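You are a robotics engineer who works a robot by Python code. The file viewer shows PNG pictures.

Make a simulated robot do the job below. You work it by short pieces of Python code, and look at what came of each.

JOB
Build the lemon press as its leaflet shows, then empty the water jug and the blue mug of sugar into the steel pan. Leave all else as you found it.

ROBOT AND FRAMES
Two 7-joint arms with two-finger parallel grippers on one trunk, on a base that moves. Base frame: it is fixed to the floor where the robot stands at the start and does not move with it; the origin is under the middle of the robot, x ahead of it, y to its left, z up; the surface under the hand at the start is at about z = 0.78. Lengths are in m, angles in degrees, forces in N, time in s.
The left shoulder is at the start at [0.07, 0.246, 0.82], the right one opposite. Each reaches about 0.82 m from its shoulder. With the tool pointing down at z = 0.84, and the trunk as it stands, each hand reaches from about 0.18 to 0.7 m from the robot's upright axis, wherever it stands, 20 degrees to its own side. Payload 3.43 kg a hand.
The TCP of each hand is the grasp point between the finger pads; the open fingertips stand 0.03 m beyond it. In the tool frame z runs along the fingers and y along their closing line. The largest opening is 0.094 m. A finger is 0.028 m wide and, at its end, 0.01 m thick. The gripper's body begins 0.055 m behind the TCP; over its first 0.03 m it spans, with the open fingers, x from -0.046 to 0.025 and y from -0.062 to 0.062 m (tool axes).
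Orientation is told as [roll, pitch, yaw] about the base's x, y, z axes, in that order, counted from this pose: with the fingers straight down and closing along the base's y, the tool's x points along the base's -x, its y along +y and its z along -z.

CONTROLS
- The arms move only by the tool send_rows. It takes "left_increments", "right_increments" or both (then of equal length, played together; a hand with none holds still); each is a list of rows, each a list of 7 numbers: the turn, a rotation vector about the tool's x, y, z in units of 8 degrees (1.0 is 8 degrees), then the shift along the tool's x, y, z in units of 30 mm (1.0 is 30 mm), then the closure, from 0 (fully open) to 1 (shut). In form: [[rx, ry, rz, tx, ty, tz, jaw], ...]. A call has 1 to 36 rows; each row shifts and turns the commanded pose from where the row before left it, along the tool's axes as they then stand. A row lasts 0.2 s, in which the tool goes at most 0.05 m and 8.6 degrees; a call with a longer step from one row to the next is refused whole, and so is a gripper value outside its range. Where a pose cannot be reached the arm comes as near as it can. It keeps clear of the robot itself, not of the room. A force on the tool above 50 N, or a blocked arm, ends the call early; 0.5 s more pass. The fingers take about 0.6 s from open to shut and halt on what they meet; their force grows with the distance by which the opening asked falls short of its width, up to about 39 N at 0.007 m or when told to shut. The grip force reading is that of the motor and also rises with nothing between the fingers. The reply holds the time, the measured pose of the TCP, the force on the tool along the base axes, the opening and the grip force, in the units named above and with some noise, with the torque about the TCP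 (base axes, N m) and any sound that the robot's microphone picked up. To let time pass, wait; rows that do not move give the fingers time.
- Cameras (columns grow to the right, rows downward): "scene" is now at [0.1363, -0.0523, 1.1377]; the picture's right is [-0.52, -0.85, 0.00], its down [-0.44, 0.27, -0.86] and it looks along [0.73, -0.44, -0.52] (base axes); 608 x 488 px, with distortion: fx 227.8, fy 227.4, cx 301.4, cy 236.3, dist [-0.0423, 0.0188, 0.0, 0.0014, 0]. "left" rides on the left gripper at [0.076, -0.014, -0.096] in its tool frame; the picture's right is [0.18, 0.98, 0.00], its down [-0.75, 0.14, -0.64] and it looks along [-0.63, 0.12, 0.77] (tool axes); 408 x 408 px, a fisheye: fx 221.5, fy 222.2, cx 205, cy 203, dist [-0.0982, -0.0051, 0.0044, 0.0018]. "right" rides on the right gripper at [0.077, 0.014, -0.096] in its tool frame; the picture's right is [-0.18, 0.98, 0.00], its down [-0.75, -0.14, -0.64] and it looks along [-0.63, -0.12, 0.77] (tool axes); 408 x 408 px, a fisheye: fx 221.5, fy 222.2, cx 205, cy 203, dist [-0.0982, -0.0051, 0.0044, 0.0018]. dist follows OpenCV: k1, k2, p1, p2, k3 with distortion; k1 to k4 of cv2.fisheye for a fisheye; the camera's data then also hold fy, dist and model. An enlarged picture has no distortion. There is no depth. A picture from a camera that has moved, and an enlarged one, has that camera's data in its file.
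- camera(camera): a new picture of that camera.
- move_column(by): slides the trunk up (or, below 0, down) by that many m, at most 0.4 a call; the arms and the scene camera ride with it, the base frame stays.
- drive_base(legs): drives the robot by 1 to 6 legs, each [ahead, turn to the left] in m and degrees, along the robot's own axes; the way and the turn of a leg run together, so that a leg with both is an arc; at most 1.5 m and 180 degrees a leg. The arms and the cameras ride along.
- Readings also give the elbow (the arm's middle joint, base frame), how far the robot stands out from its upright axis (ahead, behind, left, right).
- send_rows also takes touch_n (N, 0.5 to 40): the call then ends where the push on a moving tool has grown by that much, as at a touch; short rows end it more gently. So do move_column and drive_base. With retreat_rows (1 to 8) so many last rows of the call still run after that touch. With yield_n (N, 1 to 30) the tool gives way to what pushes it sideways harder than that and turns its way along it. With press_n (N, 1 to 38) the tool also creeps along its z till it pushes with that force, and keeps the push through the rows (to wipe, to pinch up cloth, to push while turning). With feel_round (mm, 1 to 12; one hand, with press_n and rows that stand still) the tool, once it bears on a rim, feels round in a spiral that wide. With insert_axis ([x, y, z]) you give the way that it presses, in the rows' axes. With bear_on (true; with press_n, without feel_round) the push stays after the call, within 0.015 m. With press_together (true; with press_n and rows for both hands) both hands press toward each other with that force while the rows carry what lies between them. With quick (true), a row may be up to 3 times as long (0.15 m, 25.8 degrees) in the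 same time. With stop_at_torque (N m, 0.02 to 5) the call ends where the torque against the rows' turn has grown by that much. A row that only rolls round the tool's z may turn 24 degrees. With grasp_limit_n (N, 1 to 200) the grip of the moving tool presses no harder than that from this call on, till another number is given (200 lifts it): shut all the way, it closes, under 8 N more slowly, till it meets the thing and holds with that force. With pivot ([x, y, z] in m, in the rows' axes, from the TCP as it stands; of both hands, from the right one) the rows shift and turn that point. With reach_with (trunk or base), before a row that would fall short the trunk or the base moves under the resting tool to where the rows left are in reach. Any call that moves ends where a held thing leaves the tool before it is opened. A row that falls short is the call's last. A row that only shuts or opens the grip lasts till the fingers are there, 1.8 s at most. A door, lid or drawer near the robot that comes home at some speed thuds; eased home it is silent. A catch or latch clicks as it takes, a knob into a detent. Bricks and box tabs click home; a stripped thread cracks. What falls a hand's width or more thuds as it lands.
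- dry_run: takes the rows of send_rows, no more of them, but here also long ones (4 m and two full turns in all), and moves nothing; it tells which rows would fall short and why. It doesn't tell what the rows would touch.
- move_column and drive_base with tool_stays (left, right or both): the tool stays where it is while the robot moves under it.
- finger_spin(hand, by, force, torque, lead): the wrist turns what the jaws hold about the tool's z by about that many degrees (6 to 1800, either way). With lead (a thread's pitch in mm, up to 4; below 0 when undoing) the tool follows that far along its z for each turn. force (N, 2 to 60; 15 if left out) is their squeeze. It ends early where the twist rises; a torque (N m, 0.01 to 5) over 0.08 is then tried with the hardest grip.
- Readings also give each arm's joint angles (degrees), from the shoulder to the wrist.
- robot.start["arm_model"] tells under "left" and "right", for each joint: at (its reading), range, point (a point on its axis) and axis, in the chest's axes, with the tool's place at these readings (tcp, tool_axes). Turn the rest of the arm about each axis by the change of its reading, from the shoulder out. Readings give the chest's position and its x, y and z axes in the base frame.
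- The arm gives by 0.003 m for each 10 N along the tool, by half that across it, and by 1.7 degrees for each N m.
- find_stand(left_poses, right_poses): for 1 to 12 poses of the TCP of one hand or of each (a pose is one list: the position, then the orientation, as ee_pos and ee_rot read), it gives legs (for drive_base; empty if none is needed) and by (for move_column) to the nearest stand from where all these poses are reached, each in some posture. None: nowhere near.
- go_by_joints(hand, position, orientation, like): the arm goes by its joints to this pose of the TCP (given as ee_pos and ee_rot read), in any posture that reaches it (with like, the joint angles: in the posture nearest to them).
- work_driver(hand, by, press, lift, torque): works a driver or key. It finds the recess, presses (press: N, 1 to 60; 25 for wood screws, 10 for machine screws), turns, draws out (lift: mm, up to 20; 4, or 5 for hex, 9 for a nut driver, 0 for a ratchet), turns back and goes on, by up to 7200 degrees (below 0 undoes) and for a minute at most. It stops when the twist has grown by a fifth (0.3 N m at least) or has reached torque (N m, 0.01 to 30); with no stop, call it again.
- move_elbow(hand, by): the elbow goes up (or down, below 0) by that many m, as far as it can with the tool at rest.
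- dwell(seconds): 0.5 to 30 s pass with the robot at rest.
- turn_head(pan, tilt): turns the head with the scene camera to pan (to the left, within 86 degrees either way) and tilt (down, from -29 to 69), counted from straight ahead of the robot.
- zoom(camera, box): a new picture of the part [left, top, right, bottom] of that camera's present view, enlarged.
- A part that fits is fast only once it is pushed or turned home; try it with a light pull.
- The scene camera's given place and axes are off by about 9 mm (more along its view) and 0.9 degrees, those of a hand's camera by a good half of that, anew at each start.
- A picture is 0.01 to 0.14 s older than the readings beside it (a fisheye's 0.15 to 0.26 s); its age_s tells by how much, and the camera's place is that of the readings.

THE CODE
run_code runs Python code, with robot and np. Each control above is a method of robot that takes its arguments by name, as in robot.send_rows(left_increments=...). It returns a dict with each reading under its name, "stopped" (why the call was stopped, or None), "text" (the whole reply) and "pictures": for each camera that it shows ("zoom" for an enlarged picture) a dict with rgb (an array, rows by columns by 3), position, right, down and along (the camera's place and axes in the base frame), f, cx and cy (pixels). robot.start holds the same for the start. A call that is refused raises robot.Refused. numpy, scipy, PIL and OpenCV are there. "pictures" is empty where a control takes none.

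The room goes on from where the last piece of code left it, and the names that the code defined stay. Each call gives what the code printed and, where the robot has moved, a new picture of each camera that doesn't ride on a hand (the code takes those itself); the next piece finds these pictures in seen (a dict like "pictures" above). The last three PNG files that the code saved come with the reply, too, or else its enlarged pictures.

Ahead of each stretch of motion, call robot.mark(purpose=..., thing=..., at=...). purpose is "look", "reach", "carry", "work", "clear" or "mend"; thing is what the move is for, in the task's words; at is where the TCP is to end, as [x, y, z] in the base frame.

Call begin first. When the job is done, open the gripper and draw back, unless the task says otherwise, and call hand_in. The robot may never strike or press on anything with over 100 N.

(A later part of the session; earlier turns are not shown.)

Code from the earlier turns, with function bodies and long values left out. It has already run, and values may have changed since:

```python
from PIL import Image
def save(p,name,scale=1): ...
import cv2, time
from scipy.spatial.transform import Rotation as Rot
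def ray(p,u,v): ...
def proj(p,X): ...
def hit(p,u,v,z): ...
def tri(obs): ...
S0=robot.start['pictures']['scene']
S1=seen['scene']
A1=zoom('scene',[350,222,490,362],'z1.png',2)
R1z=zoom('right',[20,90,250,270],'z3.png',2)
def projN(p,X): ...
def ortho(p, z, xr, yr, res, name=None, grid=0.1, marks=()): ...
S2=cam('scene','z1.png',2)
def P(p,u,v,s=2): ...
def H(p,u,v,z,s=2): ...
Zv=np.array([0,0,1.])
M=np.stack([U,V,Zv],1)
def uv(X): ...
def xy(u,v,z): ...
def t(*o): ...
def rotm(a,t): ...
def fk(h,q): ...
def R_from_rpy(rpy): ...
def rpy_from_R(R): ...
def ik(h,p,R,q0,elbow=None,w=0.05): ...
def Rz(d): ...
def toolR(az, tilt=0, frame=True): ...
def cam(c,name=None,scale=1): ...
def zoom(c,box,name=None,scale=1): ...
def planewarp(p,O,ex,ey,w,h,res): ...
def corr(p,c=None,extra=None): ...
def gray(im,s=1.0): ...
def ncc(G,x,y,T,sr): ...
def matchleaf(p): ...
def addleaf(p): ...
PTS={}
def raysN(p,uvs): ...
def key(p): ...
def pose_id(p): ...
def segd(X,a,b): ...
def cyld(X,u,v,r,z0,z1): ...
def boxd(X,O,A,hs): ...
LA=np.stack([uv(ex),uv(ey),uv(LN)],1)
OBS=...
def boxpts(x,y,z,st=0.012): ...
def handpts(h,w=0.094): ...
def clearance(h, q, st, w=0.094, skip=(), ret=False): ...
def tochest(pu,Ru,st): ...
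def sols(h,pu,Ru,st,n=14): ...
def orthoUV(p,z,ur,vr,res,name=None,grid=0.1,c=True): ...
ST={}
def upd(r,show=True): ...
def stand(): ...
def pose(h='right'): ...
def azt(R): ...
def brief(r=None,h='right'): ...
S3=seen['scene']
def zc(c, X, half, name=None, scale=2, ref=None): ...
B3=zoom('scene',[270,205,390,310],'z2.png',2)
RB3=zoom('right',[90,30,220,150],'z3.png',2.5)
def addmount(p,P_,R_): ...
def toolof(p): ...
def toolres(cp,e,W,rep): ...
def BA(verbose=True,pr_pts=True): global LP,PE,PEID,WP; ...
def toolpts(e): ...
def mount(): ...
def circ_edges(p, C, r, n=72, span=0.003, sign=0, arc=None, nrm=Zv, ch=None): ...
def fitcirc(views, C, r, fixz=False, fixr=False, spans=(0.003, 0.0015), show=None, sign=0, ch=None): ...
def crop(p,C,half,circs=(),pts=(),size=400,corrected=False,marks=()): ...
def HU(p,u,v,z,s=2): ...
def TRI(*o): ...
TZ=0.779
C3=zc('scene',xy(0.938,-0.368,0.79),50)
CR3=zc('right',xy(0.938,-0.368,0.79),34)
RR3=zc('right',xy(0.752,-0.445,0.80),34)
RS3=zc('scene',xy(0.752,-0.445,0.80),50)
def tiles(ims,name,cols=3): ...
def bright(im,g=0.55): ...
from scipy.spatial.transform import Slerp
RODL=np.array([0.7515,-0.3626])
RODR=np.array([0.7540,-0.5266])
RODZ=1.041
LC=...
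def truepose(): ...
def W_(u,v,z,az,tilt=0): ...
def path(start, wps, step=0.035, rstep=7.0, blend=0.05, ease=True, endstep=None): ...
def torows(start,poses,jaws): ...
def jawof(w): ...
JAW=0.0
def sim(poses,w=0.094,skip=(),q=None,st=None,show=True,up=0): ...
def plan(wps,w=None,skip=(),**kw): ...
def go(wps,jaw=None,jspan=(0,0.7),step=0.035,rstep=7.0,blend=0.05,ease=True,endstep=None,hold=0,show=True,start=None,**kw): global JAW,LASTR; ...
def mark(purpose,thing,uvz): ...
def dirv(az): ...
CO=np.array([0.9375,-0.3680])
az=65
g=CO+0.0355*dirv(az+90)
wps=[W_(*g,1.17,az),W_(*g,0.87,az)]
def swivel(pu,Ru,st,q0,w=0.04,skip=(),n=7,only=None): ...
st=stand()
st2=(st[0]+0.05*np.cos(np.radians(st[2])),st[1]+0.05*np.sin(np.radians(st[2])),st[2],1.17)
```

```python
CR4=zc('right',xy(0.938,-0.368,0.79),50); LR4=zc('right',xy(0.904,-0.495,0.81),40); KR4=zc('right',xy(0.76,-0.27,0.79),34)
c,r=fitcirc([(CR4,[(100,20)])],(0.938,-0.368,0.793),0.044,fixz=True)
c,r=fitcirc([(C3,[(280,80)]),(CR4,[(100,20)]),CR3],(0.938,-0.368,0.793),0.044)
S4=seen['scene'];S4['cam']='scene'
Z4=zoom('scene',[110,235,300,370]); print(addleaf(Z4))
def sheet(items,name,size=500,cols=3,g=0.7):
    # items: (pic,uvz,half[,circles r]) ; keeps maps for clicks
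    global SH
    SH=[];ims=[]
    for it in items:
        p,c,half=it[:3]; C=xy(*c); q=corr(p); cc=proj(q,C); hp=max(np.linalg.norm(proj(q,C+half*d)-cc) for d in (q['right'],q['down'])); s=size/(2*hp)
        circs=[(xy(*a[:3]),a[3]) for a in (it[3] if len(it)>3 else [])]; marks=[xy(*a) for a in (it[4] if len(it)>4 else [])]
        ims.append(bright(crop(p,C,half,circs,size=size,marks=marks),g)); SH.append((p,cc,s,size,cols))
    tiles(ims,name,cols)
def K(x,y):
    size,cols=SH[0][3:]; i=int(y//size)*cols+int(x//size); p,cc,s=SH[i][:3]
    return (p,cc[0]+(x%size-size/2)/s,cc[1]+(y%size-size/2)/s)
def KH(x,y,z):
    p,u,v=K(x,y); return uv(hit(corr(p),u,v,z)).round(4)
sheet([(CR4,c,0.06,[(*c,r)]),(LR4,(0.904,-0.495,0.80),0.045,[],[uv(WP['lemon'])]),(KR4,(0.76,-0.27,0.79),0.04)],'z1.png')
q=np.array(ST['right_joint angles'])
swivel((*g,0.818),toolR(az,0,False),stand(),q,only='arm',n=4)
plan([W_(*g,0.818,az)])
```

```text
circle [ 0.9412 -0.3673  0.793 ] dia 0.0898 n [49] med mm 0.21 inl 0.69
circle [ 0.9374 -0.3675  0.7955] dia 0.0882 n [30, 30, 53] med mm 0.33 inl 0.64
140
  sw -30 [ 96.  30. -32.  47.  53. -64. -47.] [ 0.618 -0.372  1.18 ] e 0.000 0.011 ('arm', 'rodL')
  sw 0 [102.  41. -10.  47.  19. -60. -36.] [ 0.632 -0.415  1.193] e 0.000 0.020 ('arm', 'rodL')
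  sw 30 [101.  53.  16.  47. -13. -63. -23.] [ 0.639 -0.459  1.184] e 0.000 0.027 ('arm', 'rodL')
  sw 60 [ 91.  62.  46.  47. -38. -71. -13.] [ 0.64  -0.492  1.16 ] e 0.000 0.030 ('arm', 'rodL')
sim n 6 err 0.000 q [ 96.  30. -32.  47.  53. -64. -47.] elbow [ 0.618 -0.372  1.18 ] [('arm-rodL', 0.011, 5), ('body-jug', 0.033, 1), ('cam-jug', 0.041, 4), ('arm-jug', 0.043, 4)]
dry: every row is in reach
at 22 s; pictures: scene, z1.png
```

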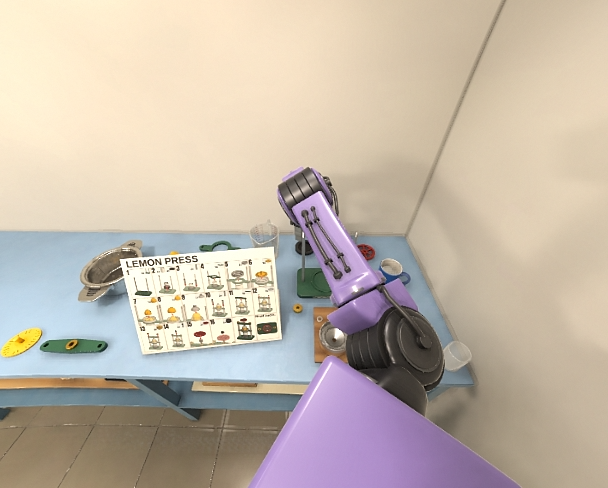

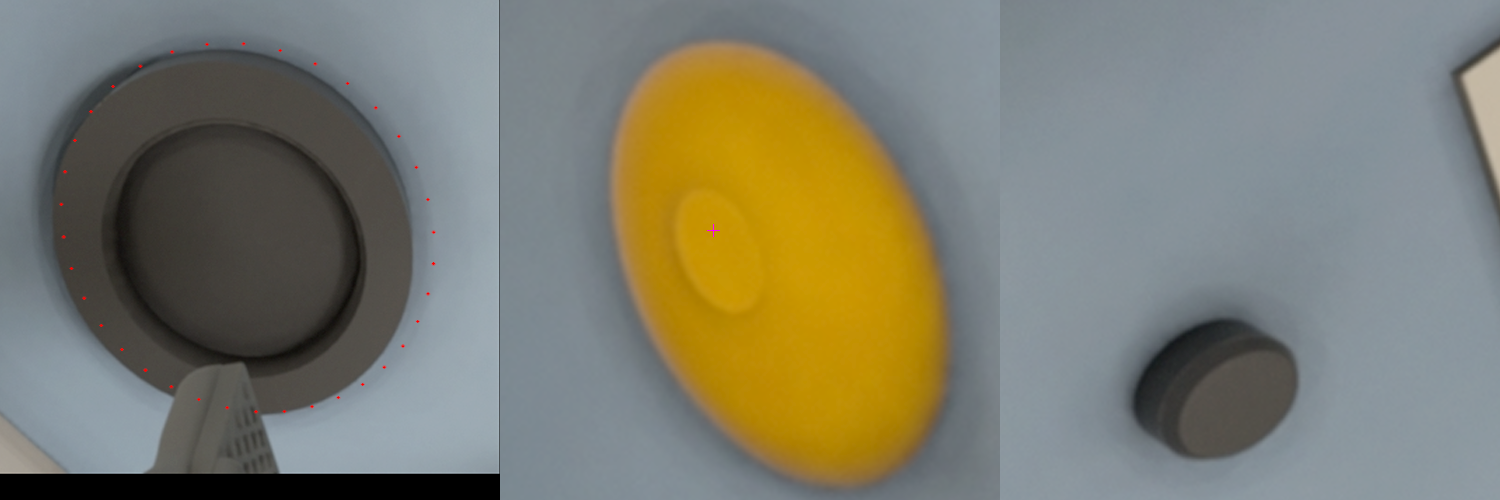

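```python
PTS['lemon'].append(K(719,250)); PTS['cap']=[K(1238,402),P(RB3,856,847,2.5)]
PTS['standc']=[K(1454,73),P(RB3,872,767,2.5),P(B3,128,686)]
def cobs(p,c,r,arc=None,spans=(0.005,0.002,0.001),**kw):
    c1,_=fitcirc([(p,arc)],c,r,fixz=True,spans=spans,**kw); return (p,*proj(corr(p),xy(*c1)))
PTS['coaster']=[cobs(C3,(0.9375,-0.368,0.793),0.044,[(280,80)]),cobs(CR3,(0.9375,-0.368,0.793),0.044,[(300,100)],spans=(0.002,0.001)),cobs(CR4,(0.941,-0.368,0.793),0.0445,[(120,30)],spans=(0.002,0.001))]
PTS['ring']=[cobs(RS3,(0.752,-0.4445,0.801),0.0455,None,(0.001,)),cobs(A1,(0.752,-0.4445,0.801),0.0455,None,(0.001,)),cobs(RR3,(0.752,-0.4445,0.801),0.0455,None,(0.001,))]
FR4=zc('right',xy(0.752,-0.363,0.80),40); RR4=zc('right',xy(0.775,-0.44,0.80),50)
sheet([(FR4,(0.752,-0.363,0.796),0.03,[(*RODL,0.796,0.005)]),(RR4,(0.77,-0.445,0.80),0.07,[(0.7523,-0.4442,0.8014,0.0455)]),(CR3,(0.938,-0.368,0.79),0.06,[(0.9375,-0.368,0.793,0.044)]),(C3,(0.938,-0.368,0.79),0.06,[(0.9375,-0.368,0.793,0.044)]),(CR4,(0.938,-0.368,0.79),0.06,[(0.9412,-0.3673,0.793,0.0449)])],'z1.png')
BA()
```

```text
circle [ 0.941  -0.3673  0.793 ] dia 0.0874 n [30] med mm 0.19 inl 0.97
circle [ 0.9426 -0.3675  0.793 ] dia 0.0876 n [33] med mm 0.15 inl 0.97
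circle [ 0.9416 -0.3683  0.793 ] dia 0.0890 n [43] med mm 0.20 inl 0.81
circle [ 0.7522 -0.4444  0.801 ] dia 0.0909 n [62] med mm 0.09 inl 1.00
circle [ 0.7525 -0.4449  0.801 ] dia 0.0914 n [29] med mm 0.08 inl 1.00
circle [ 0.7524 -0.4441  0.801 ] dia 0.0912 n [58] med mm 0.12 inl 1.00
s 0.06; s 0.06; s 0.12; s 0.06; s 0.29; r 0.13; r 0.10; l 0.10; r 0.14; s 0.06; r 0.14; s 0.05; 
rodR [ 0.7545 -0.5267  1.0414] [0.8 1.7 0.5]
rodL [ 0.7511 -0.3624  1.0408] [1.3 2.3 1.  0.5]
sl0 [ 0.6125 -0.5146  0.8879] [0.5 0.7 0.4]
sl1 [ 0.6103 -0.5698  0.8905] [0. 0.]
sl2 [ 0.6079 -0.6242  0.8941] [0.2 0.3]
sl3 [ 0.6092 -0.6826  0.8921] [0.4 0.7]
wa0 [ 0.6023 -0.4195  0.7884] [0.3 0.6 0.3 0.5]
wa1 [ 0.5628 -0.5625  0.7918] [0.1 0.2]
nutB [ 0.6386 -0.3457  0.7939] [0.4 0.3 0.3 0. ]
nutA [0.6365 0.1901 0.7916] [0.5 0.4 0.5 0.8]
bar [0.4918 0.3405 0.7989] [0.3 0.1 0.4 0.8 0.3]
wheel [ 0.9216 -0.6267  0.7896] [0.3 0.2]
lemon [ 0.9061 -0.4946  0.8115] [1.2 0.9 1.  0.6]
trayc [ 0.6462 -0.4006  0.7863] [0.4 0.1 0.4]
cap [ 0.7661 -0.244   0.7898] [0.1 0.5]
standc [ 0.7238 -0.2722  0.7785] [0.1 0.8 0.3]
coaster [ 0.9426 -0.3679  0.7916] [0.5 1.  0.7]
ring [ 0.7521 -0.4444  0.8014] [0.4 0.1 0.5]
sp1 scene [-0.1 -0.4]; sp2 scene [-0.4 -0.2]; sm2 scene [ 0.  -0.1]; sm1 scene [ 0.1 -0.1]; mm scene [-0.1 -1. ]; mp scene [ 0.  -0.2]; pp scene [-0.4  0.2]; bp scene [ 0.8 -1.8]; bm scene [0.6 0.6]; tp scene [-2.7  1.1]; tm scene [0.9 0.2]; tpb scene [-0.5  0.1]; sm2 right [0.4 0.6]; sm1 right [-0.1  0.2]; mp right [0.1 0.1]; mm right [-0.   0.8]; bm right [0.  0.4]; tm right [0.1 0.1]; sp1 right [-0.2 -0.8]; sp2 right [ 0.2 -0.5]; pp right [-0.5 -0.5]; pm right [-0.8 -1.7]; bp right [-0.8 -0.2]; tp right [0.3 0.3]; 
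scene mm [  4.6  -6.8 -16.7] deg [ 0.27 -0.28 -0.31] sd [0.4 1.1 0.9] [0.04 0.04 0.04]
left mm [ 2.5 -1.5 -0.8] deg [ 0.03 -0.36 -0.46] sd [1.  1.3 1.4] [0.07 0.09 0.08]
right mm [ 1.6  2.9 -3. ] deg [0.27 0.49 0.26] sd [0.1 0.9 1. ] [0.05 0.05 0.04]
cost 103.2 extra [ 0.0245  0.0397  0.0218 -0.0619  0.0137  0.0482  0.0237  0.0475 -0.0532 -0.072   0.0325]
s [0.12 0.07 1.41] [-0.  -0.3  0.1] [-0.   0.5 -0.1]
s [0.15 0.   1.14] [-0.2  0.2 -0.3] [0.  0.5 0.1]
s [ 0.15 -0.    1.44] [ 0.   0.2 -0.2] [-0.   0.1  0.2]
r [ 0.45 -0.27  1.43] [-0.2  0.2  0.3] [ 0.9  0.4 -0.5]
r [ 0.45 -0.27  1.43] [-0.1  0.1  0.3] [-0.1  0.   0.2]
l [0.3  0.49 1.37] [-0.1  0.1 -0.1] [-0.1  0.   0. ]
r [ 0.45 -0.27  1.13] [ 0.2  0.1 -0.2] [ 0.1 -0.1 -0.3]
l [0.3  0.49 1.36] [0.  0.1 0. ] [ 0.1 -0.1  0.1]
l [0.3  0.49 1.07] [-0.  -0.1  0.1] [-0.1 -0.  -0.1]
s [ 0.23 -0.36  1.42] [ 0.3 -0.2 -0.1] [-0.1  0.1 -0.1]
r [ 0.63 -0.37  1.43] [-0.2  0.1 -0.1] [ 0.1 -0.1  0.3]
s [ 0.23 -0.36  1.48] [ 0.2 -0.2 -0. ] [-0.3 -0.2 -0.2]
r [ 0.86 -0.42  1.02] [ 0.1 -0.1  0.3] [-0.1 -0.1  0.1]
at 22 s; pictures: z1.png
```

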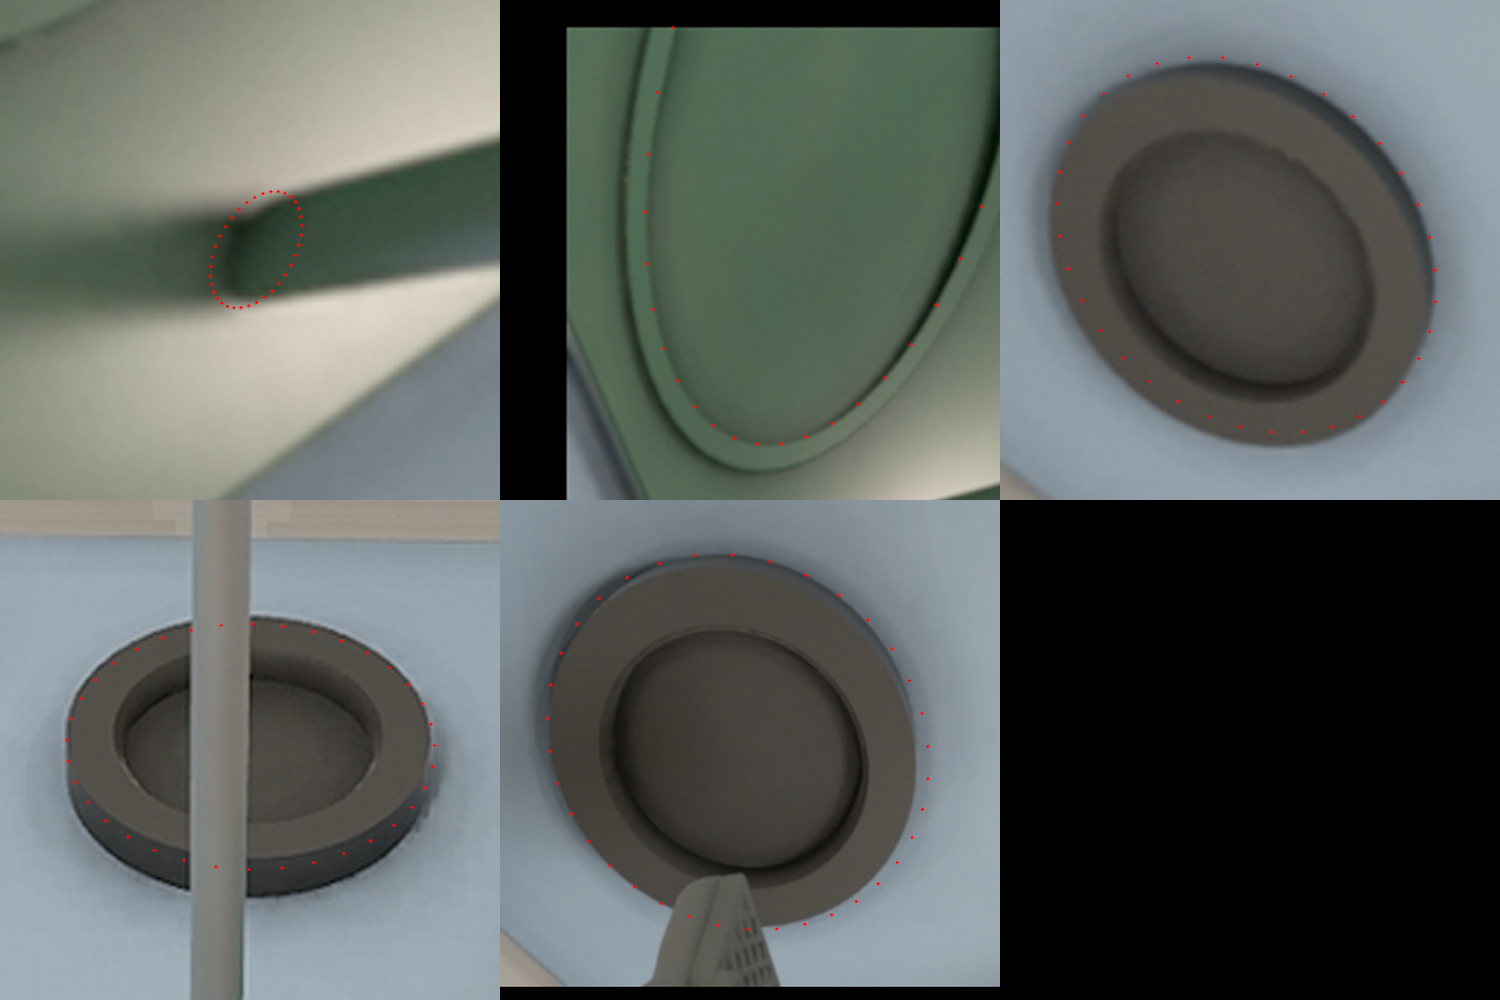

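```python
TZ=0.778
CO=np.array([0.9427,-0.3680]); g=CO+0.0352*dirv(az+90)
upd(robot.move_elbow(hand='right',by=0.03))
plan([W_(*g,0.816,az)])
```

```text
t 23.3 uvz [ 0.9038 -0.3522  0.9183] az,tilt,roll [65.  -0.1 -0.2] F [-0.2  0.5 -0.2] T [ 0.   -0.01 -0.01] w 0.04 g 0.2
   q [115.7, 27.5, -36.3, 59.1, 44.5, -68.1, -44.2] elbow [ 0.605 -0.376  1.262] stand [ 0.107 -0.405 55.896  1.178]
   > right hand out of reach, approached as far as the arm can: row 1
sim n 6 err 0.000 q [ 96.  33. -27.  44.  47. -65. -44.] elbow [ 0.622 -0.383  1.175] [('arm-rodL', 0.01, 5), ('body-jug', 0.034, 4), ('cam-jug', 0.042, 5), ('body-back', 0.044, 5)]
dry: every row is in reach
at 23 s; pictures: scene
```

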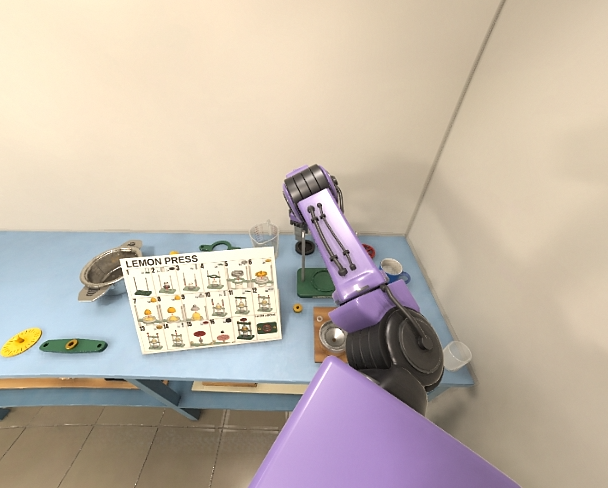

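```python
def overlay(p,h,q,chest,Rb,scale=2):
    P_,R_,pts,axs=fk(h,q); im=cv2.resize(p['rgb'],None,fx=scale,fy=scale,interpolation=cv2.INTER_CUBIC); c=corr(p)
    for a,b,r0,r1 in ((pts[3],pts[4],0.06,0.055),(pts[4],pts[5],0.055,0.042),(pts[5],pts[6],0.045,0.045)):
        for t_ in np.linspace(0,1,4):
            X=Rb@(a+t_*(b-a))+chest; r=r0+t_*(r1-r0); d=X-c['position']; D=np.linalg.norm(d); d/=D; e1=np.cross(d,Zv); e1/=np.linalg.norm(e1); e2=np.cross(d,e1)
            an=np.radians(np.arange(0,361,10)); Y=X+r/np.sqrt(1-(r/D)**2)*(np.cos(an)[:,None]*e1+np.sin(an)[:,None]*e2); u,v=projN(c,Y)
            cv2.polylines(im,[np.int32(np.c_[u,v]*scale)],False,(255,0,0),1)
    return im
a=overlay(S2,'left',[152.6,28.0,28.5,54.7,91.6,135.6,133.6],np.array([0.0006,0.0007,1.1189]),np.eye(3))[:400,:600]
b=overlay(S0,'right',[169.6,-2.8,-38.7,66.5,60.1,-136.0,15.8],np.array([0.0008,0.001,0.8197]),np.eye(3))[:400,616:]
Image.fromarray(np.hstack([a,b])).save('z1.png')
```

```text
at 23 s; pictures: z1.png
```

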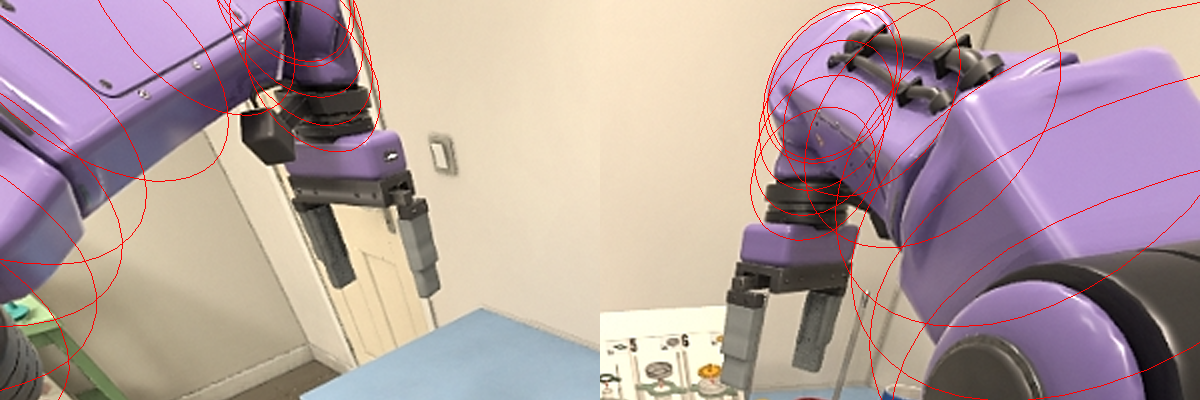

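```python
def qswivel(pu,Ru,ang,q0=None,st=None):
    st=st or stand(); q0=np.array(ST['right_joint angles']) if q0 is None else q0
    p_,R_=tochest(pu,Ru,st); q,e=ik('right',p_,R_,q0)
    pts=fk('right',q)[2]; a=pts[5]-pts[1]; a/=np.linalg.norm(a); up=Zv-a*(a@Zv); up/=np.linalg.norm(up); rt=np.cross(a,up)
    tgt=(pts[1]+pts[5])/2+0.3*(up*np.cos(np.radians(ang))+rt*np.sin(np.radians(ang)))
    for _ in range(2): q,e=ik('right',p_,R_,q,elbow=tgt)
    return q,e
def jsim(q1,w=0.04,skip=()):
    q0=np.array(ST['right_joint angles']); st=stand()
    for t_ in np.linspace(0,1,6):
        q=q0+t_*(q1-q0); P_,R_,_,_=fk('right',q); c=clearance('right',q,st,w,skip)[0]
        print((Rz(st[2])@P_+[st[0],st[1],st[3]]).round(3),azt(M@Rz(st[2])@R_).round(1),'%.3f'%c[0],c[1:])
q1,e=qswivel((*g,0.87),toolR(az,0,False),35); print(q1,e); jsim(q1)
sim(path(W_(*g,0.87,az),[W_(*g,0.816,az)]),0.04,q=q1)
```

```text
[110.6307  56.5906  17.3603  51.3381 -21.2726 -69.9144 -16.9796] 4.935685243912171e-10
[ 0.903 -0.352  0.921] [64.8 -0.  -0.2] 0.040 ('body', 'jug')
[ 0.886 -0.351  0.889] [66.  -2.8  3.3] 0.031 ('body', 'jug')
[ 0.877 -0.348  0.87 ] [67.  -3.9  5.1] 0.028 ('body', 'jug')
[ 0.879 -0.345  0.86 ] [67.5 -3.7  5.1] 0.025 ('body', 'jug')
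[ 0.89  -0.346  0.861] [67.  -2.3  3.3] 0.026 ('body', 'jug')
[ 0.911 -0.353  0.87 ] [65. -0.  0.] 0.034 ('body', 'jug')
sim n 4 err 0.000 q [ 97.  54.  23.  44. -17. -66. -22.] elbow [ 0.64  -0.461  1.172] [('arm-rodL', 0.027, 3), ('body-jug', 0.034, 0), ('cam-jug', 0.042, 3), ('body-back', 0.044, 0)]
at 23 s; pictures: none, as the robot has not moved
```

```python
def gj(u,v,z,R_,like):
    r=robot.go_by_joints(hand='right',position=[float(a) for a in xy(u,v,z)],orientation=[float(a) for a in rpy_from_R(R_)],like=[float(a) for a in like]); upd(r)
    P_,R2,_=truepose(); print('   true',uv(P_).round(4),azt(R2).round(2)); return r
mark('reach','the black coaster ring',(*g,0.816))
gj(*g,0.87,toolR(az),q1)
plan([W_(*g,0.816,az)])
a=cam('right','z1.png',2)
```

```text
t 25.2 uvz [ 0.9113 -0.3538  0.8697] az,tilt,roll [65.2  0.  -0.1] F [ 0.4  0.1 -0.4] T [0. 0. 0.] w 0.04 g 0.0
   q [110.6, 55.8, 15.5, 51.3, -19.5, -68.9, -18.2] elbow [ 0.64  -0.478  1.215] stand [ 0.107 -0.405 55.896  1.181]
   true [ 0.9107 -0.3555  0.8696] [65.2  -0.07 -0.04]
sim n 4 err 0.000 q [ 97.  53.  21.  44. -15. -65. -23.] elbow [ 0.64  -0.458  1.175] [('arm-rodL', 0.027, 3), ('body-jug', 0.034, 3), ('cam-jug', 0.042, 3), ('body-back', 0.044, 2)]
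dry: every row is in reach
at 25 s; pictures: scene, z1.png
```

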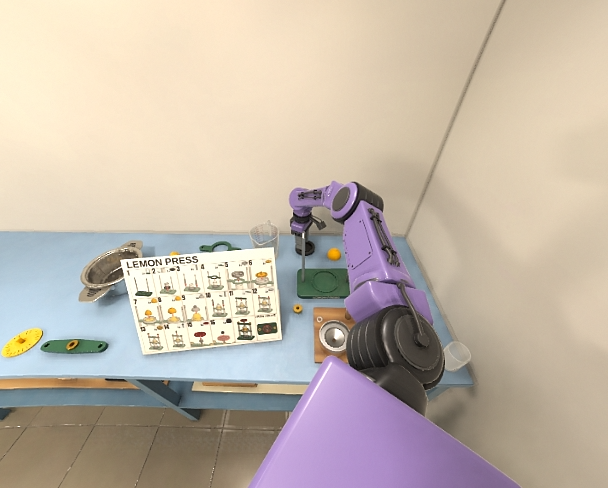

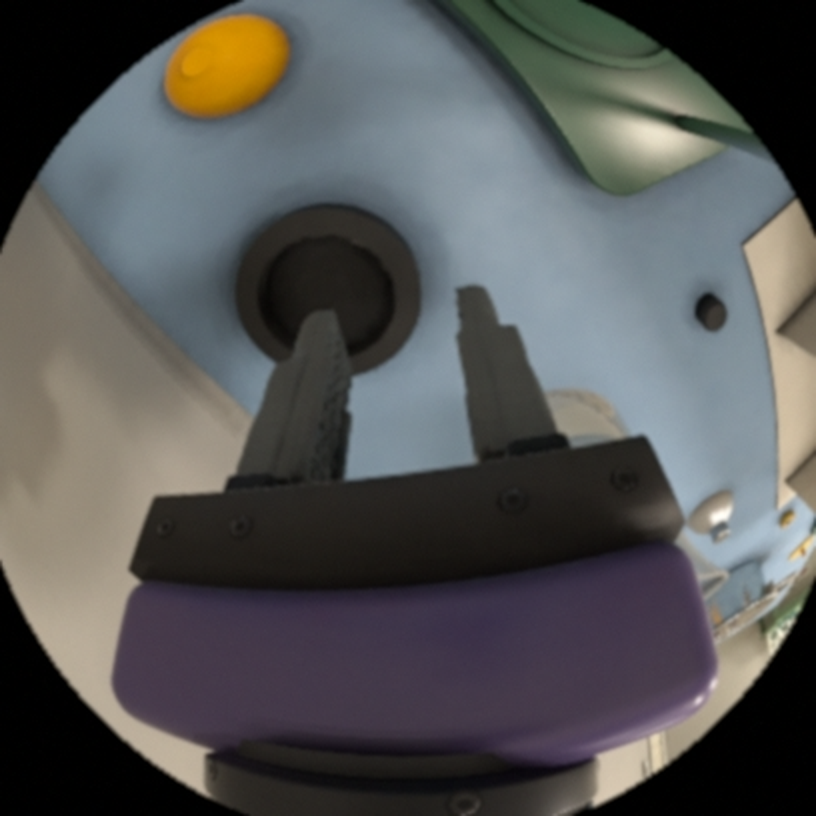

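```python
def grip(jaw=1.0,limit=None,n=1,**kw):
    global JAW
    if limit: kw['grasp_limit_n']=limit
    r=robot.send_rows(right_increments=[[0,0,0,0,0,0,float(jaw)]]*n,**kw); JAW=jaw; upd(r); return r
go([W_(*g,0.816,az)],step=0.02)
grip(1.0,30)
T0=truepose()
CR5=zc('right',xy(*CO,0.79),70)
c,r=fitcirc([(CR5,[(250,60)])],(*CO,0.7915),0.044,fixz=True,spans=(0.002,0.001))
sheet([(CR5,c,0.06,[(*c,r)])],'z1.png',700,1)
```

```text
t 26.7 uvz [ 0.9118 -0.3514  0.8147] az,tilt,roll [64.7 -0.1  0. ] F [-0.6  1.7  0.3] T [0.01 0.03 0.02] w 0.04 g 0.1
   q [96.1, 52.5, 20.8, 42.7, -13.7, -65.4, -22.8] elbow [ 0.64  -0.456  1.17 ] stand [ 0.108 -0.405 55.896  1.181]
   > right joints allow a turn about the tool's z of: [210.0, -160.0]
   true [ 0.9126 -0.3525  0.8162] [64.68 -0.1  -0.01] miss mm [1.8 0.6 0.2]
t 28.1 uvz [ 0.9115 -0.3513  0.8152] az,tilt,roll [64.7 -0.1  0. ] F [-0.8  0.6 -0.1] T [ 0.   -0.01 -0.02] w 0.0155 g 25.0
   q [96.3, 52.5, 20.6, 42.9, -13.8, -65.3, -22.7] elbow [ 0.639 -0.457  1.175] stand [ 0.107 -0.405 55.896  1.181]
   > right joints allow a turn about the tool's z of: [210.0, -160.0]
circle [ 0.9443 -0.3687  0.7915] dia 0.0887 n [28] med mm 0.14 inl 0.93
at 28 s; pictures: scene, z1.png
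```

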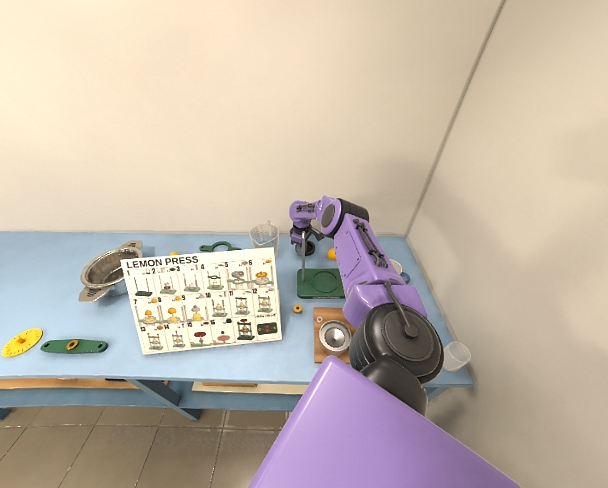

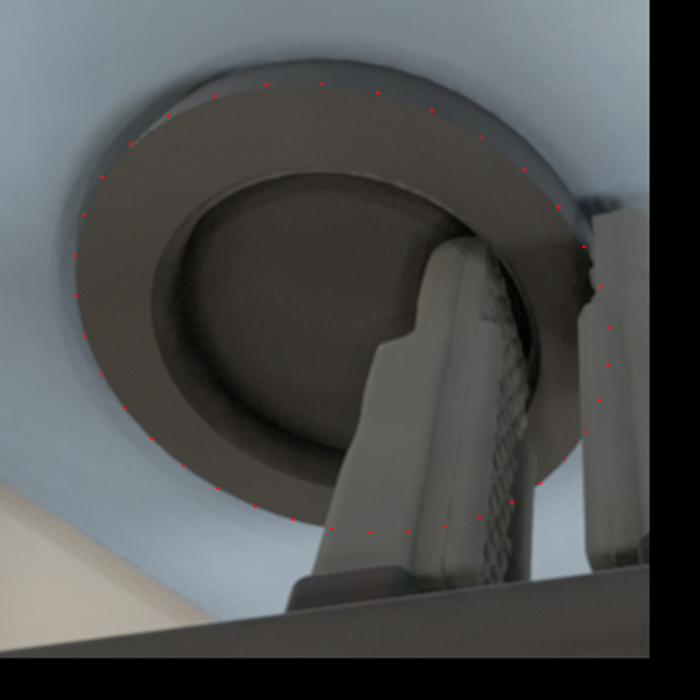

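```python
def inhand(X,T): return T[1].T@(X-T[0])
def tcp_for(off,uvz,R_): return (xy(*uvz)-R_@off,R_)
off=inhand(xy(*c),T0); print(off)
PC=np.array([0.7523,-0.4444])
Rp=toolR(60)
hov=tcp_for(off,(*PC,0.7915+0.018+0.02),Rp); print(uv(hov[0]))
p0=uv(T0[0])
wps=[W_(p0[0],p0[1],1.13,65),(hov[0]*[1,1,0]+[0,0,1.13],Rp),hov]
plan(wps,blend=0.05)
```

```text
[ 0.001  -0.0359  0.0252]
[ 0.7217 -0.4256  0.8547]
sim n 24 err 0.000 q [141.  32. -35. 112.  12. -23. -50.] elbow [ 0.583 -0.438  1.35 ] [('cam-rodL', 0.018, 23), ('body-rodL', 0.019, 23), ('arm-rodL', 0.02, 23), ('body-jug', 0.033, 0)]
dry: every row is in reach
at 28 s; pictures: scene
```

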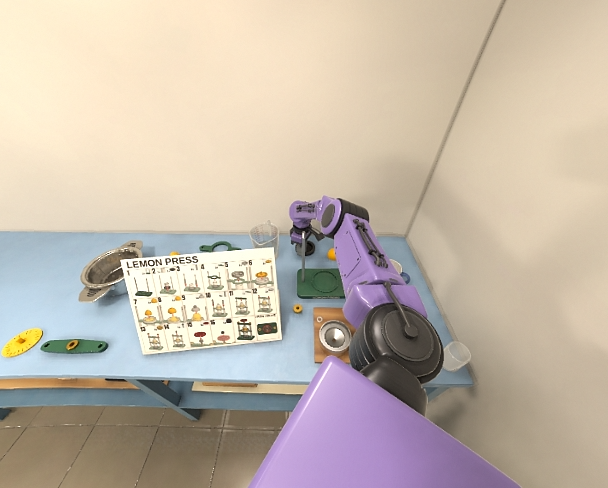

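```python
Rp=toolR(78); hov=tcp_for(off,(*PC,0.7915+0.018+0.02),Rp)
wps=[W_(p0[0],p0[1],1.13,65),(hov[0]*[1,1,0]+[0,0,1.13],Rp),hov]
mark('carry','the black coaster ring',uv(hov[0])-[0,0,0.02])
go(wps,blend=0.05)
T1=truepose(); cc=uv(T1[0]+T1[1]@off); print(cc)
CR6=zc('right',xy(*cc),80); CS6=zc('scene',xy(*cc),50)
c,r=fitcirc([(CR6,[(270,70)])],cc,0.044,fixz=True,spans=(0.002,0.001))
sheet([(CR6,c,0.07,[(*c,r),(*PC,0.8014,0.0455)]),(CS6,c,0.07,[(*c,r),(*PC,0.8014,0.0455)])],'z1.png',700,2)
```

```text
t 33.8 uvz [ 0.7164 -0.4375  0.8546] az,tilt,roll [78.4  0.1  0.3] F [-0.7 -0.6 -0.8] T [-0.    0.06 -0.01] w 0.0155 g 24.7
   q [138.4, 27.8, -38.4, 113.3, 30.3, -23.5, -85.0] elbow [ 0.575 -0.417  1.347] stand [ 0.107 -0.405 55.896  1.18 ]
   > right joints allow a turn about the tool's z of: [280.0, -160.0]
   true [ 0.7185 -0.4388  0.8541] [78.24  0.08  0.25] miss mm [ 1.1 -2.8 -0.6]
[ 0.7533 -0.447   0.8288]
circle [ 0.7523 -0.4469  0.8288] dia 0.0897 n [21] med mm 0.10 inl 0.95
at 34 s; pictures: scene, z1.png
```

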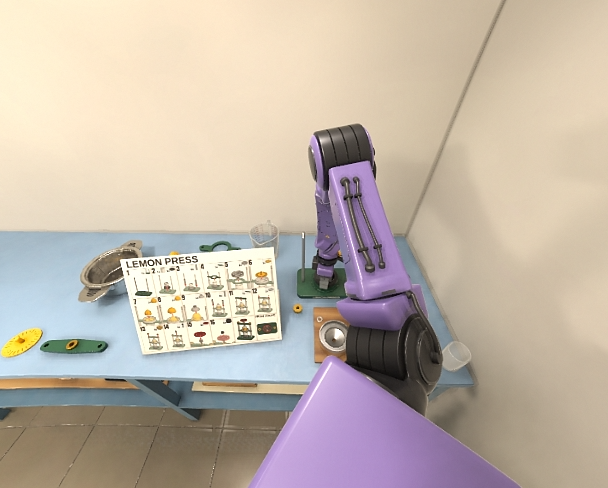

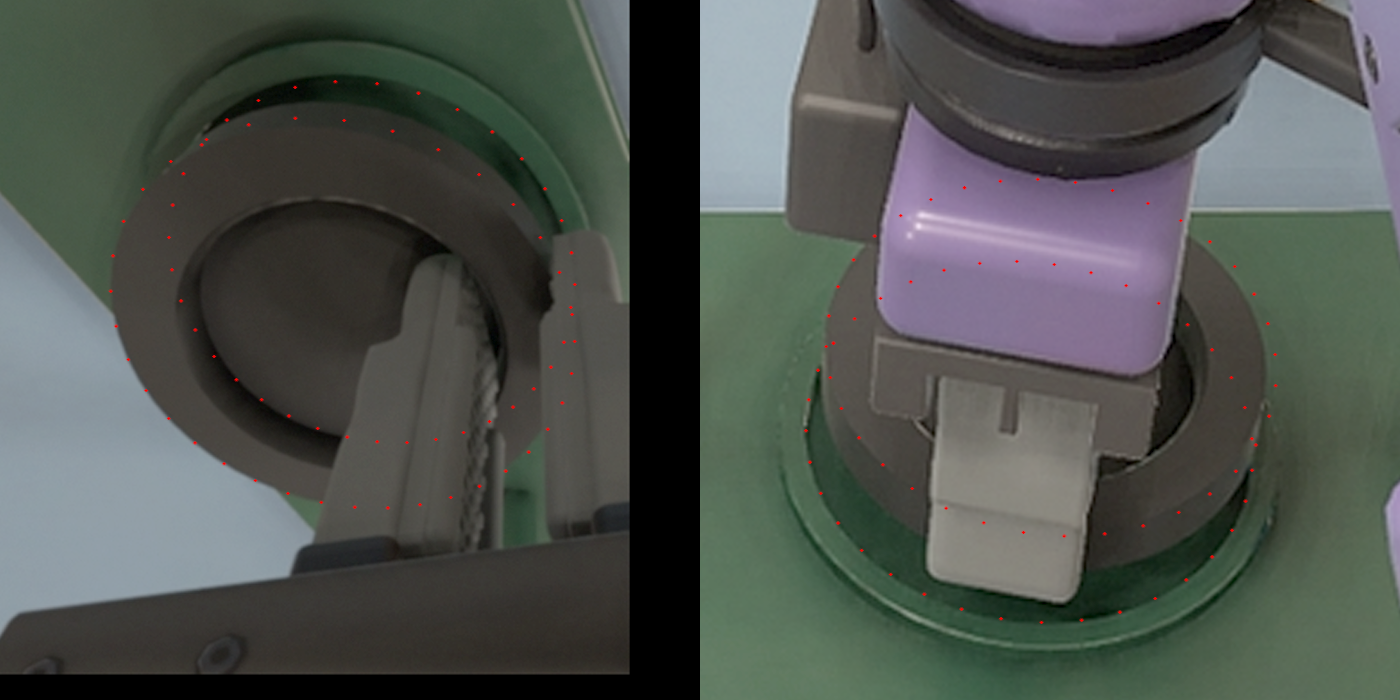

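```python
def rel(du,dv,dz,R_=None):
    P_,R0_,_=truepose(); return (P_+xy(du,dv,dz),R0_ if R_ is None else R_)
go([rel(0,0.0013,-0.008),rel(0,0.0013,-0.026)],step=0.005,ease=False,touch_n=5)
T1=truepose(); cc=uv(T1[0]+T1[1]@off); print(cc)
CR6=zc('right',xy(*cc),80); CS6=zc('scene',xy(*cc),50)
sheet([(CR6,cc,0.07),(CS6,cc,0.07)],'z1.png',700,2)
```

```text
t 35.6 uvz [ 0.7177 -0.4351  0.8351] az,tilt,roll [78.2  0.3  0. ] F [-0.2 -0.6  0.2] T [ 0.02  0.03 -0.01] w 0.0155 g 24.9
   q [135.3, 30.0, -36.0, 111.6, 29.6, -21.1, -85.3] elbow [ 0.589 -0.42   1.333] stand [ 0.107 -0.405 55.896  1.18 ]
   STOPPED: stopped in row 6 (right hand): the force on the tool changed by as much as was asked; the commanded pose now lies on the row's line, as far along as the tool got
   > right joints allow a turn about the tool's z of: [280.0, -160.0]
   > stopped in row 6 (right hand): the force on the tool changed by as much as was asked; the commanded pose now lies on the row's line, as far along as the tool got
   true [ 0.7192 -0.4364  0.8356] [78.13  0.18  0.  ] miss mm [0.6 1.1 7.5]
[ 0.7541 -0.4447  0.8104]
at 36 s; pictures: scene, z1.png
```

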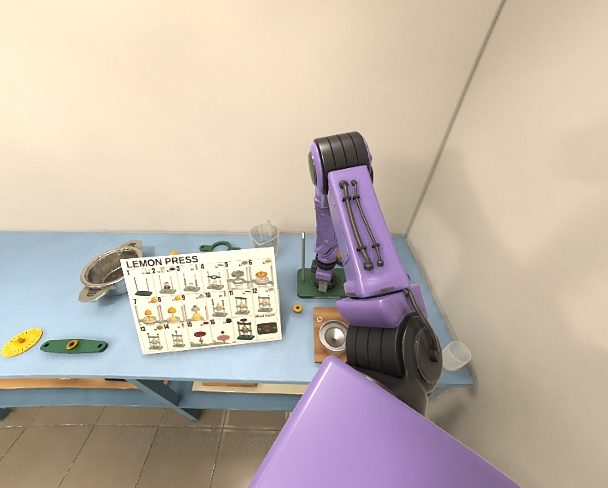

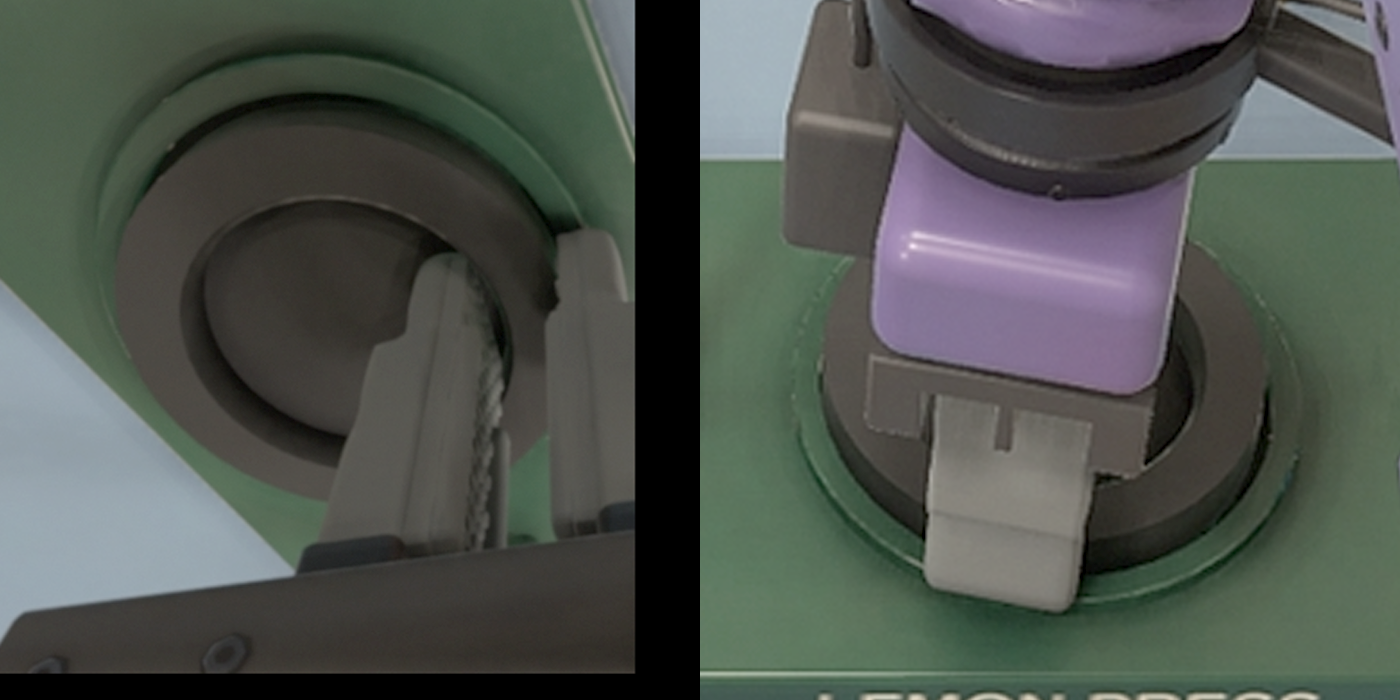

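```python
GS=zc('scene',xy(0.48,-0.79,0.82),50)
sheet([(GS,(0.48,-0.79,0.82),0.08),(R1z,(0.48,-0.79,0.82),0.08)],'z1.png',700,2,g=1)
```

```text
at 36 s; pictures: z1.png
```

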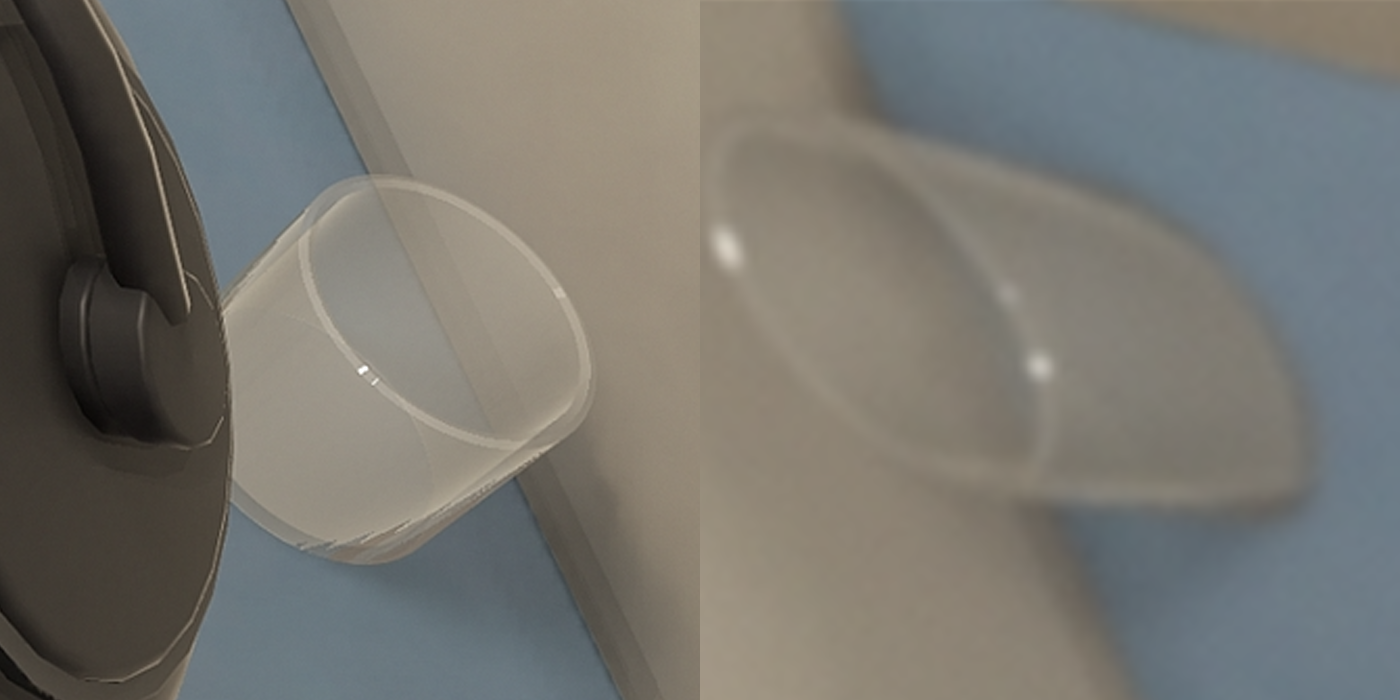

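```python
gt=TRI(K(446,313),K(880,303)); print(gt)
print('wall',KH(290,0,TZ),KH(620,698,TZ),KH(320,0,TZ+0.0))
gt=gt[0]
sheet([(GS,(0.48,-0.79,0.82),0.08,[(*gt,0.028),(gt[0],gt[1],TZ,0.028)]),(R1z,(0.48,-0.79,0.82),0.08,[(*gt,0.028),(gt[0],gt[1],TZ,0.028)])],'z1.png',700,2,g=1)
def grasp_pose(pt,az,tilt,depth=0.015):
    R_=toolR(az,tilt); return (xy(*pt)-R_[:,2]*depth,R_)
gp=grasp_pose((gt[0],gt[1],gt[2]-0.025),-90,35)
pre=(gp[0]+xy(0,0.02,0.075),gp[1])
p0=uv(truepose()[0])
wps=[W_(p0[0],p0[1],0.93,78),W_(0.62,-0.47,1.0,55,5),W_(0.50,-0.62,1.0,-30,25),pre]
q=plan(wps,0.06,step=0.04); sim(path(pre,[gp]),0.08,q=q)
```

```text
(array([ 0.4774, -0.7973,  0.8484]), array([0.0002, 0.0002]))
wall [ 0.5846 -0.8425  0.778 ] [ 0.4235 -0.8414  0.778 ] [ 0.5848 -0.8505  0.778 ]
sim n 29 err 0.439 q [115.  36. -72. 144. 157. -39. -58.] elbow [ 0.624 -0.429  1.262] [('body-rodL', 0.028, 0), ('cam-rodL', 0.029, 1), ('arm-rodL', 0.031, 1), ('body-rodR', 0.032, 3)]
dry: right hand would fall short: row 7, 8, 9, 10, 11, 12, 13, 14, 15, 16, 18 (row 7: joint 4 at its end (1 is at the shoulder); short by 0.005 m and 1.0 degrees; the last pose is in reach with the trunk moved by 0.05 m; with reach_with the robot looks for a place from which the rows are in reach)
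sim n 5 err 0.004 q [ 80.  35. -46. 134. 164. -50. -36.] elbow [ 0.624 -0.408  1.122] [('fing-rwall', 0.019, 4), ('body-rwall', 0.043, 4), ('cam-table', 0.066, 4), ('body-sl3', 0.068, 4)]
at 36 s; pictures: scene, z1.png
```

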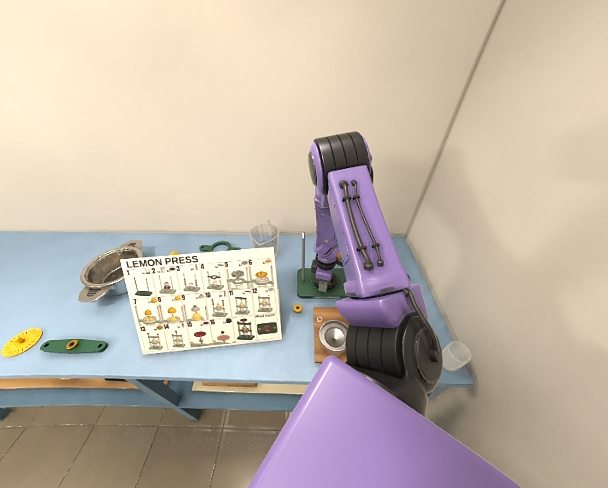

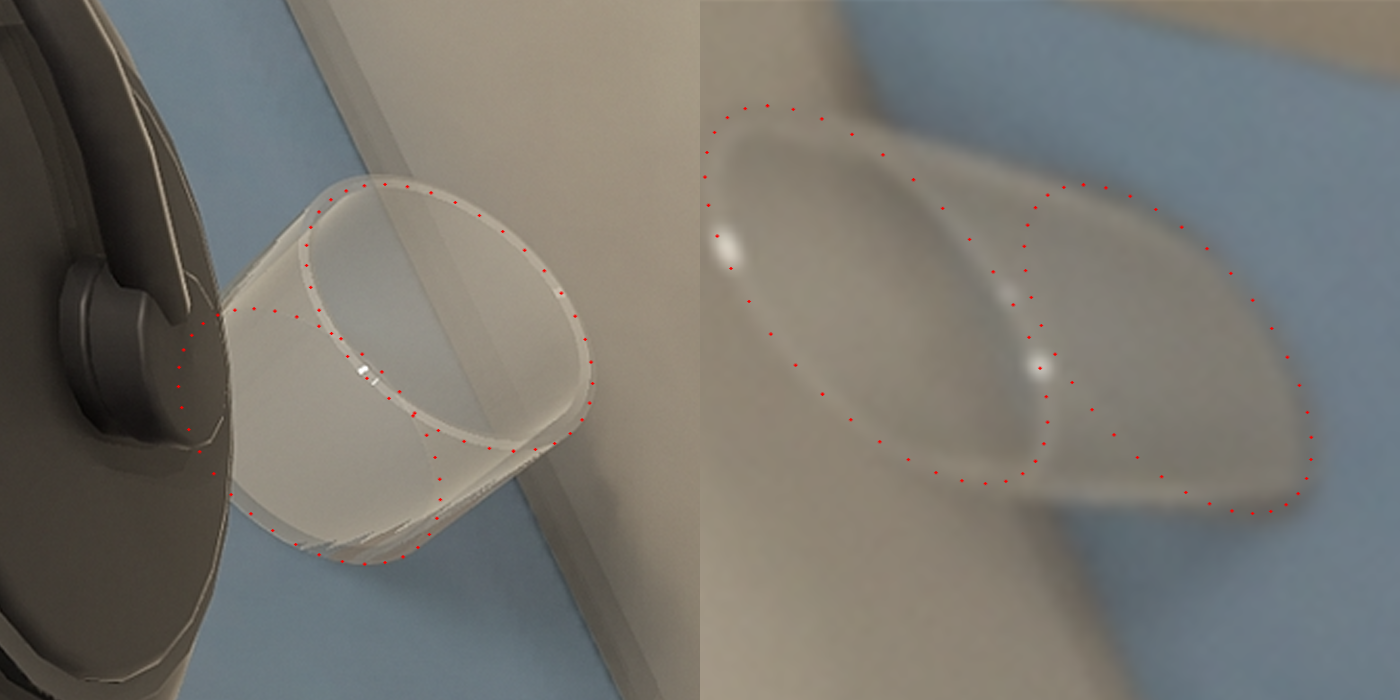

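```python
OBS['rwall']=lambda X:X[:,1]+0.847
GL=np.array([0.4775,-0.7966])
gp=grasp_pose((*GL,0.826),-75,20)
pre=(gp[0]+xy(0,0.012,0.07),gp[1])
wps=[W_(p0[0],p0[1],0.92,78),W_(0.645,-0.47,0.98,55,0),W_(0.61,-0.66,0.98,-20,8),pre]
q=plan(wps,0.06,step=0.04); q=sim(path(pre,[gp]),0.08,q=q)
for a_ in (-35,0,35):
    pp=grasp_pose((*PC,0.826+0.022),a_,20); up=(pp[0]+xy(0,0,0.04),pp[1])
    w2=[(gp[0]+xy(0,0.015,0.08),gp[1]),grasp_pose((0.58,-0.66,0.97),(a_-75)/2,20),grasp_pose((0.66,-0.46,0.97),a_,20),grasp_pose((*PC,0.93),a_,20),pp]
    sim(path(gp,w2),0.06,q=q)
```

```text
sim n 27 err 0.000 q [ 169.   40. -114.  140.  131.  -25.  -93.] elbow [ 0.537 -0.577  1.384] [('body-rodL', 0.028, 0), ('cam-rodL', 0.029, 1), ('body-rodR', 0.03, 3), ('arm-rodL', 0.031, 1)]
dry: every row is in reach
sim n 4 err 0.000 q [ 167.   57. -110.  132.  149.  -34.  -99.] elbow [ 0.576 -0.614  1.312] [('fing-rwall', 0.02, 3), ('body-rwall', 0.026, 3), ('cam-rwall', 0.053, 3), ('arm-rwall', 0.055, 3)]
sim n 21 err 0.096 q [ 132.   17.  -36.  116.  163.    4. -110.] elbow [ 0.557 -0.364  1.344] [('body-rodL', -0.0, 20), ('cam-rodL', 0.015, 20), ('arm-rodL', 0.017, 20), ('fing-rodL', 0.019, 20)]
sim n 21 err 0.119 q [130.  16. -42. 121. 124. -20. -91.] elbow [ 0.556 -0.356  1.339] [('body-rodR', 0.015, 17), ('body-rodL', 0.015, 20), ('fing-rwall', 0.025, 0), ('body-rwall', 0.028, 0)]
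sim n 25 err 0.099 q [ 139.   29.  -45.  118.  107.  -25. -120.] elbow [ 0.579 -0.43   1.351] [('body-rodR', 0.001, 22), ('cam-rodR', 0.017, 24), ('arm-rodR', 0.019, 24), ('cam-sl0', 0.019, 24)]
at 36 s; pictures: scene
```

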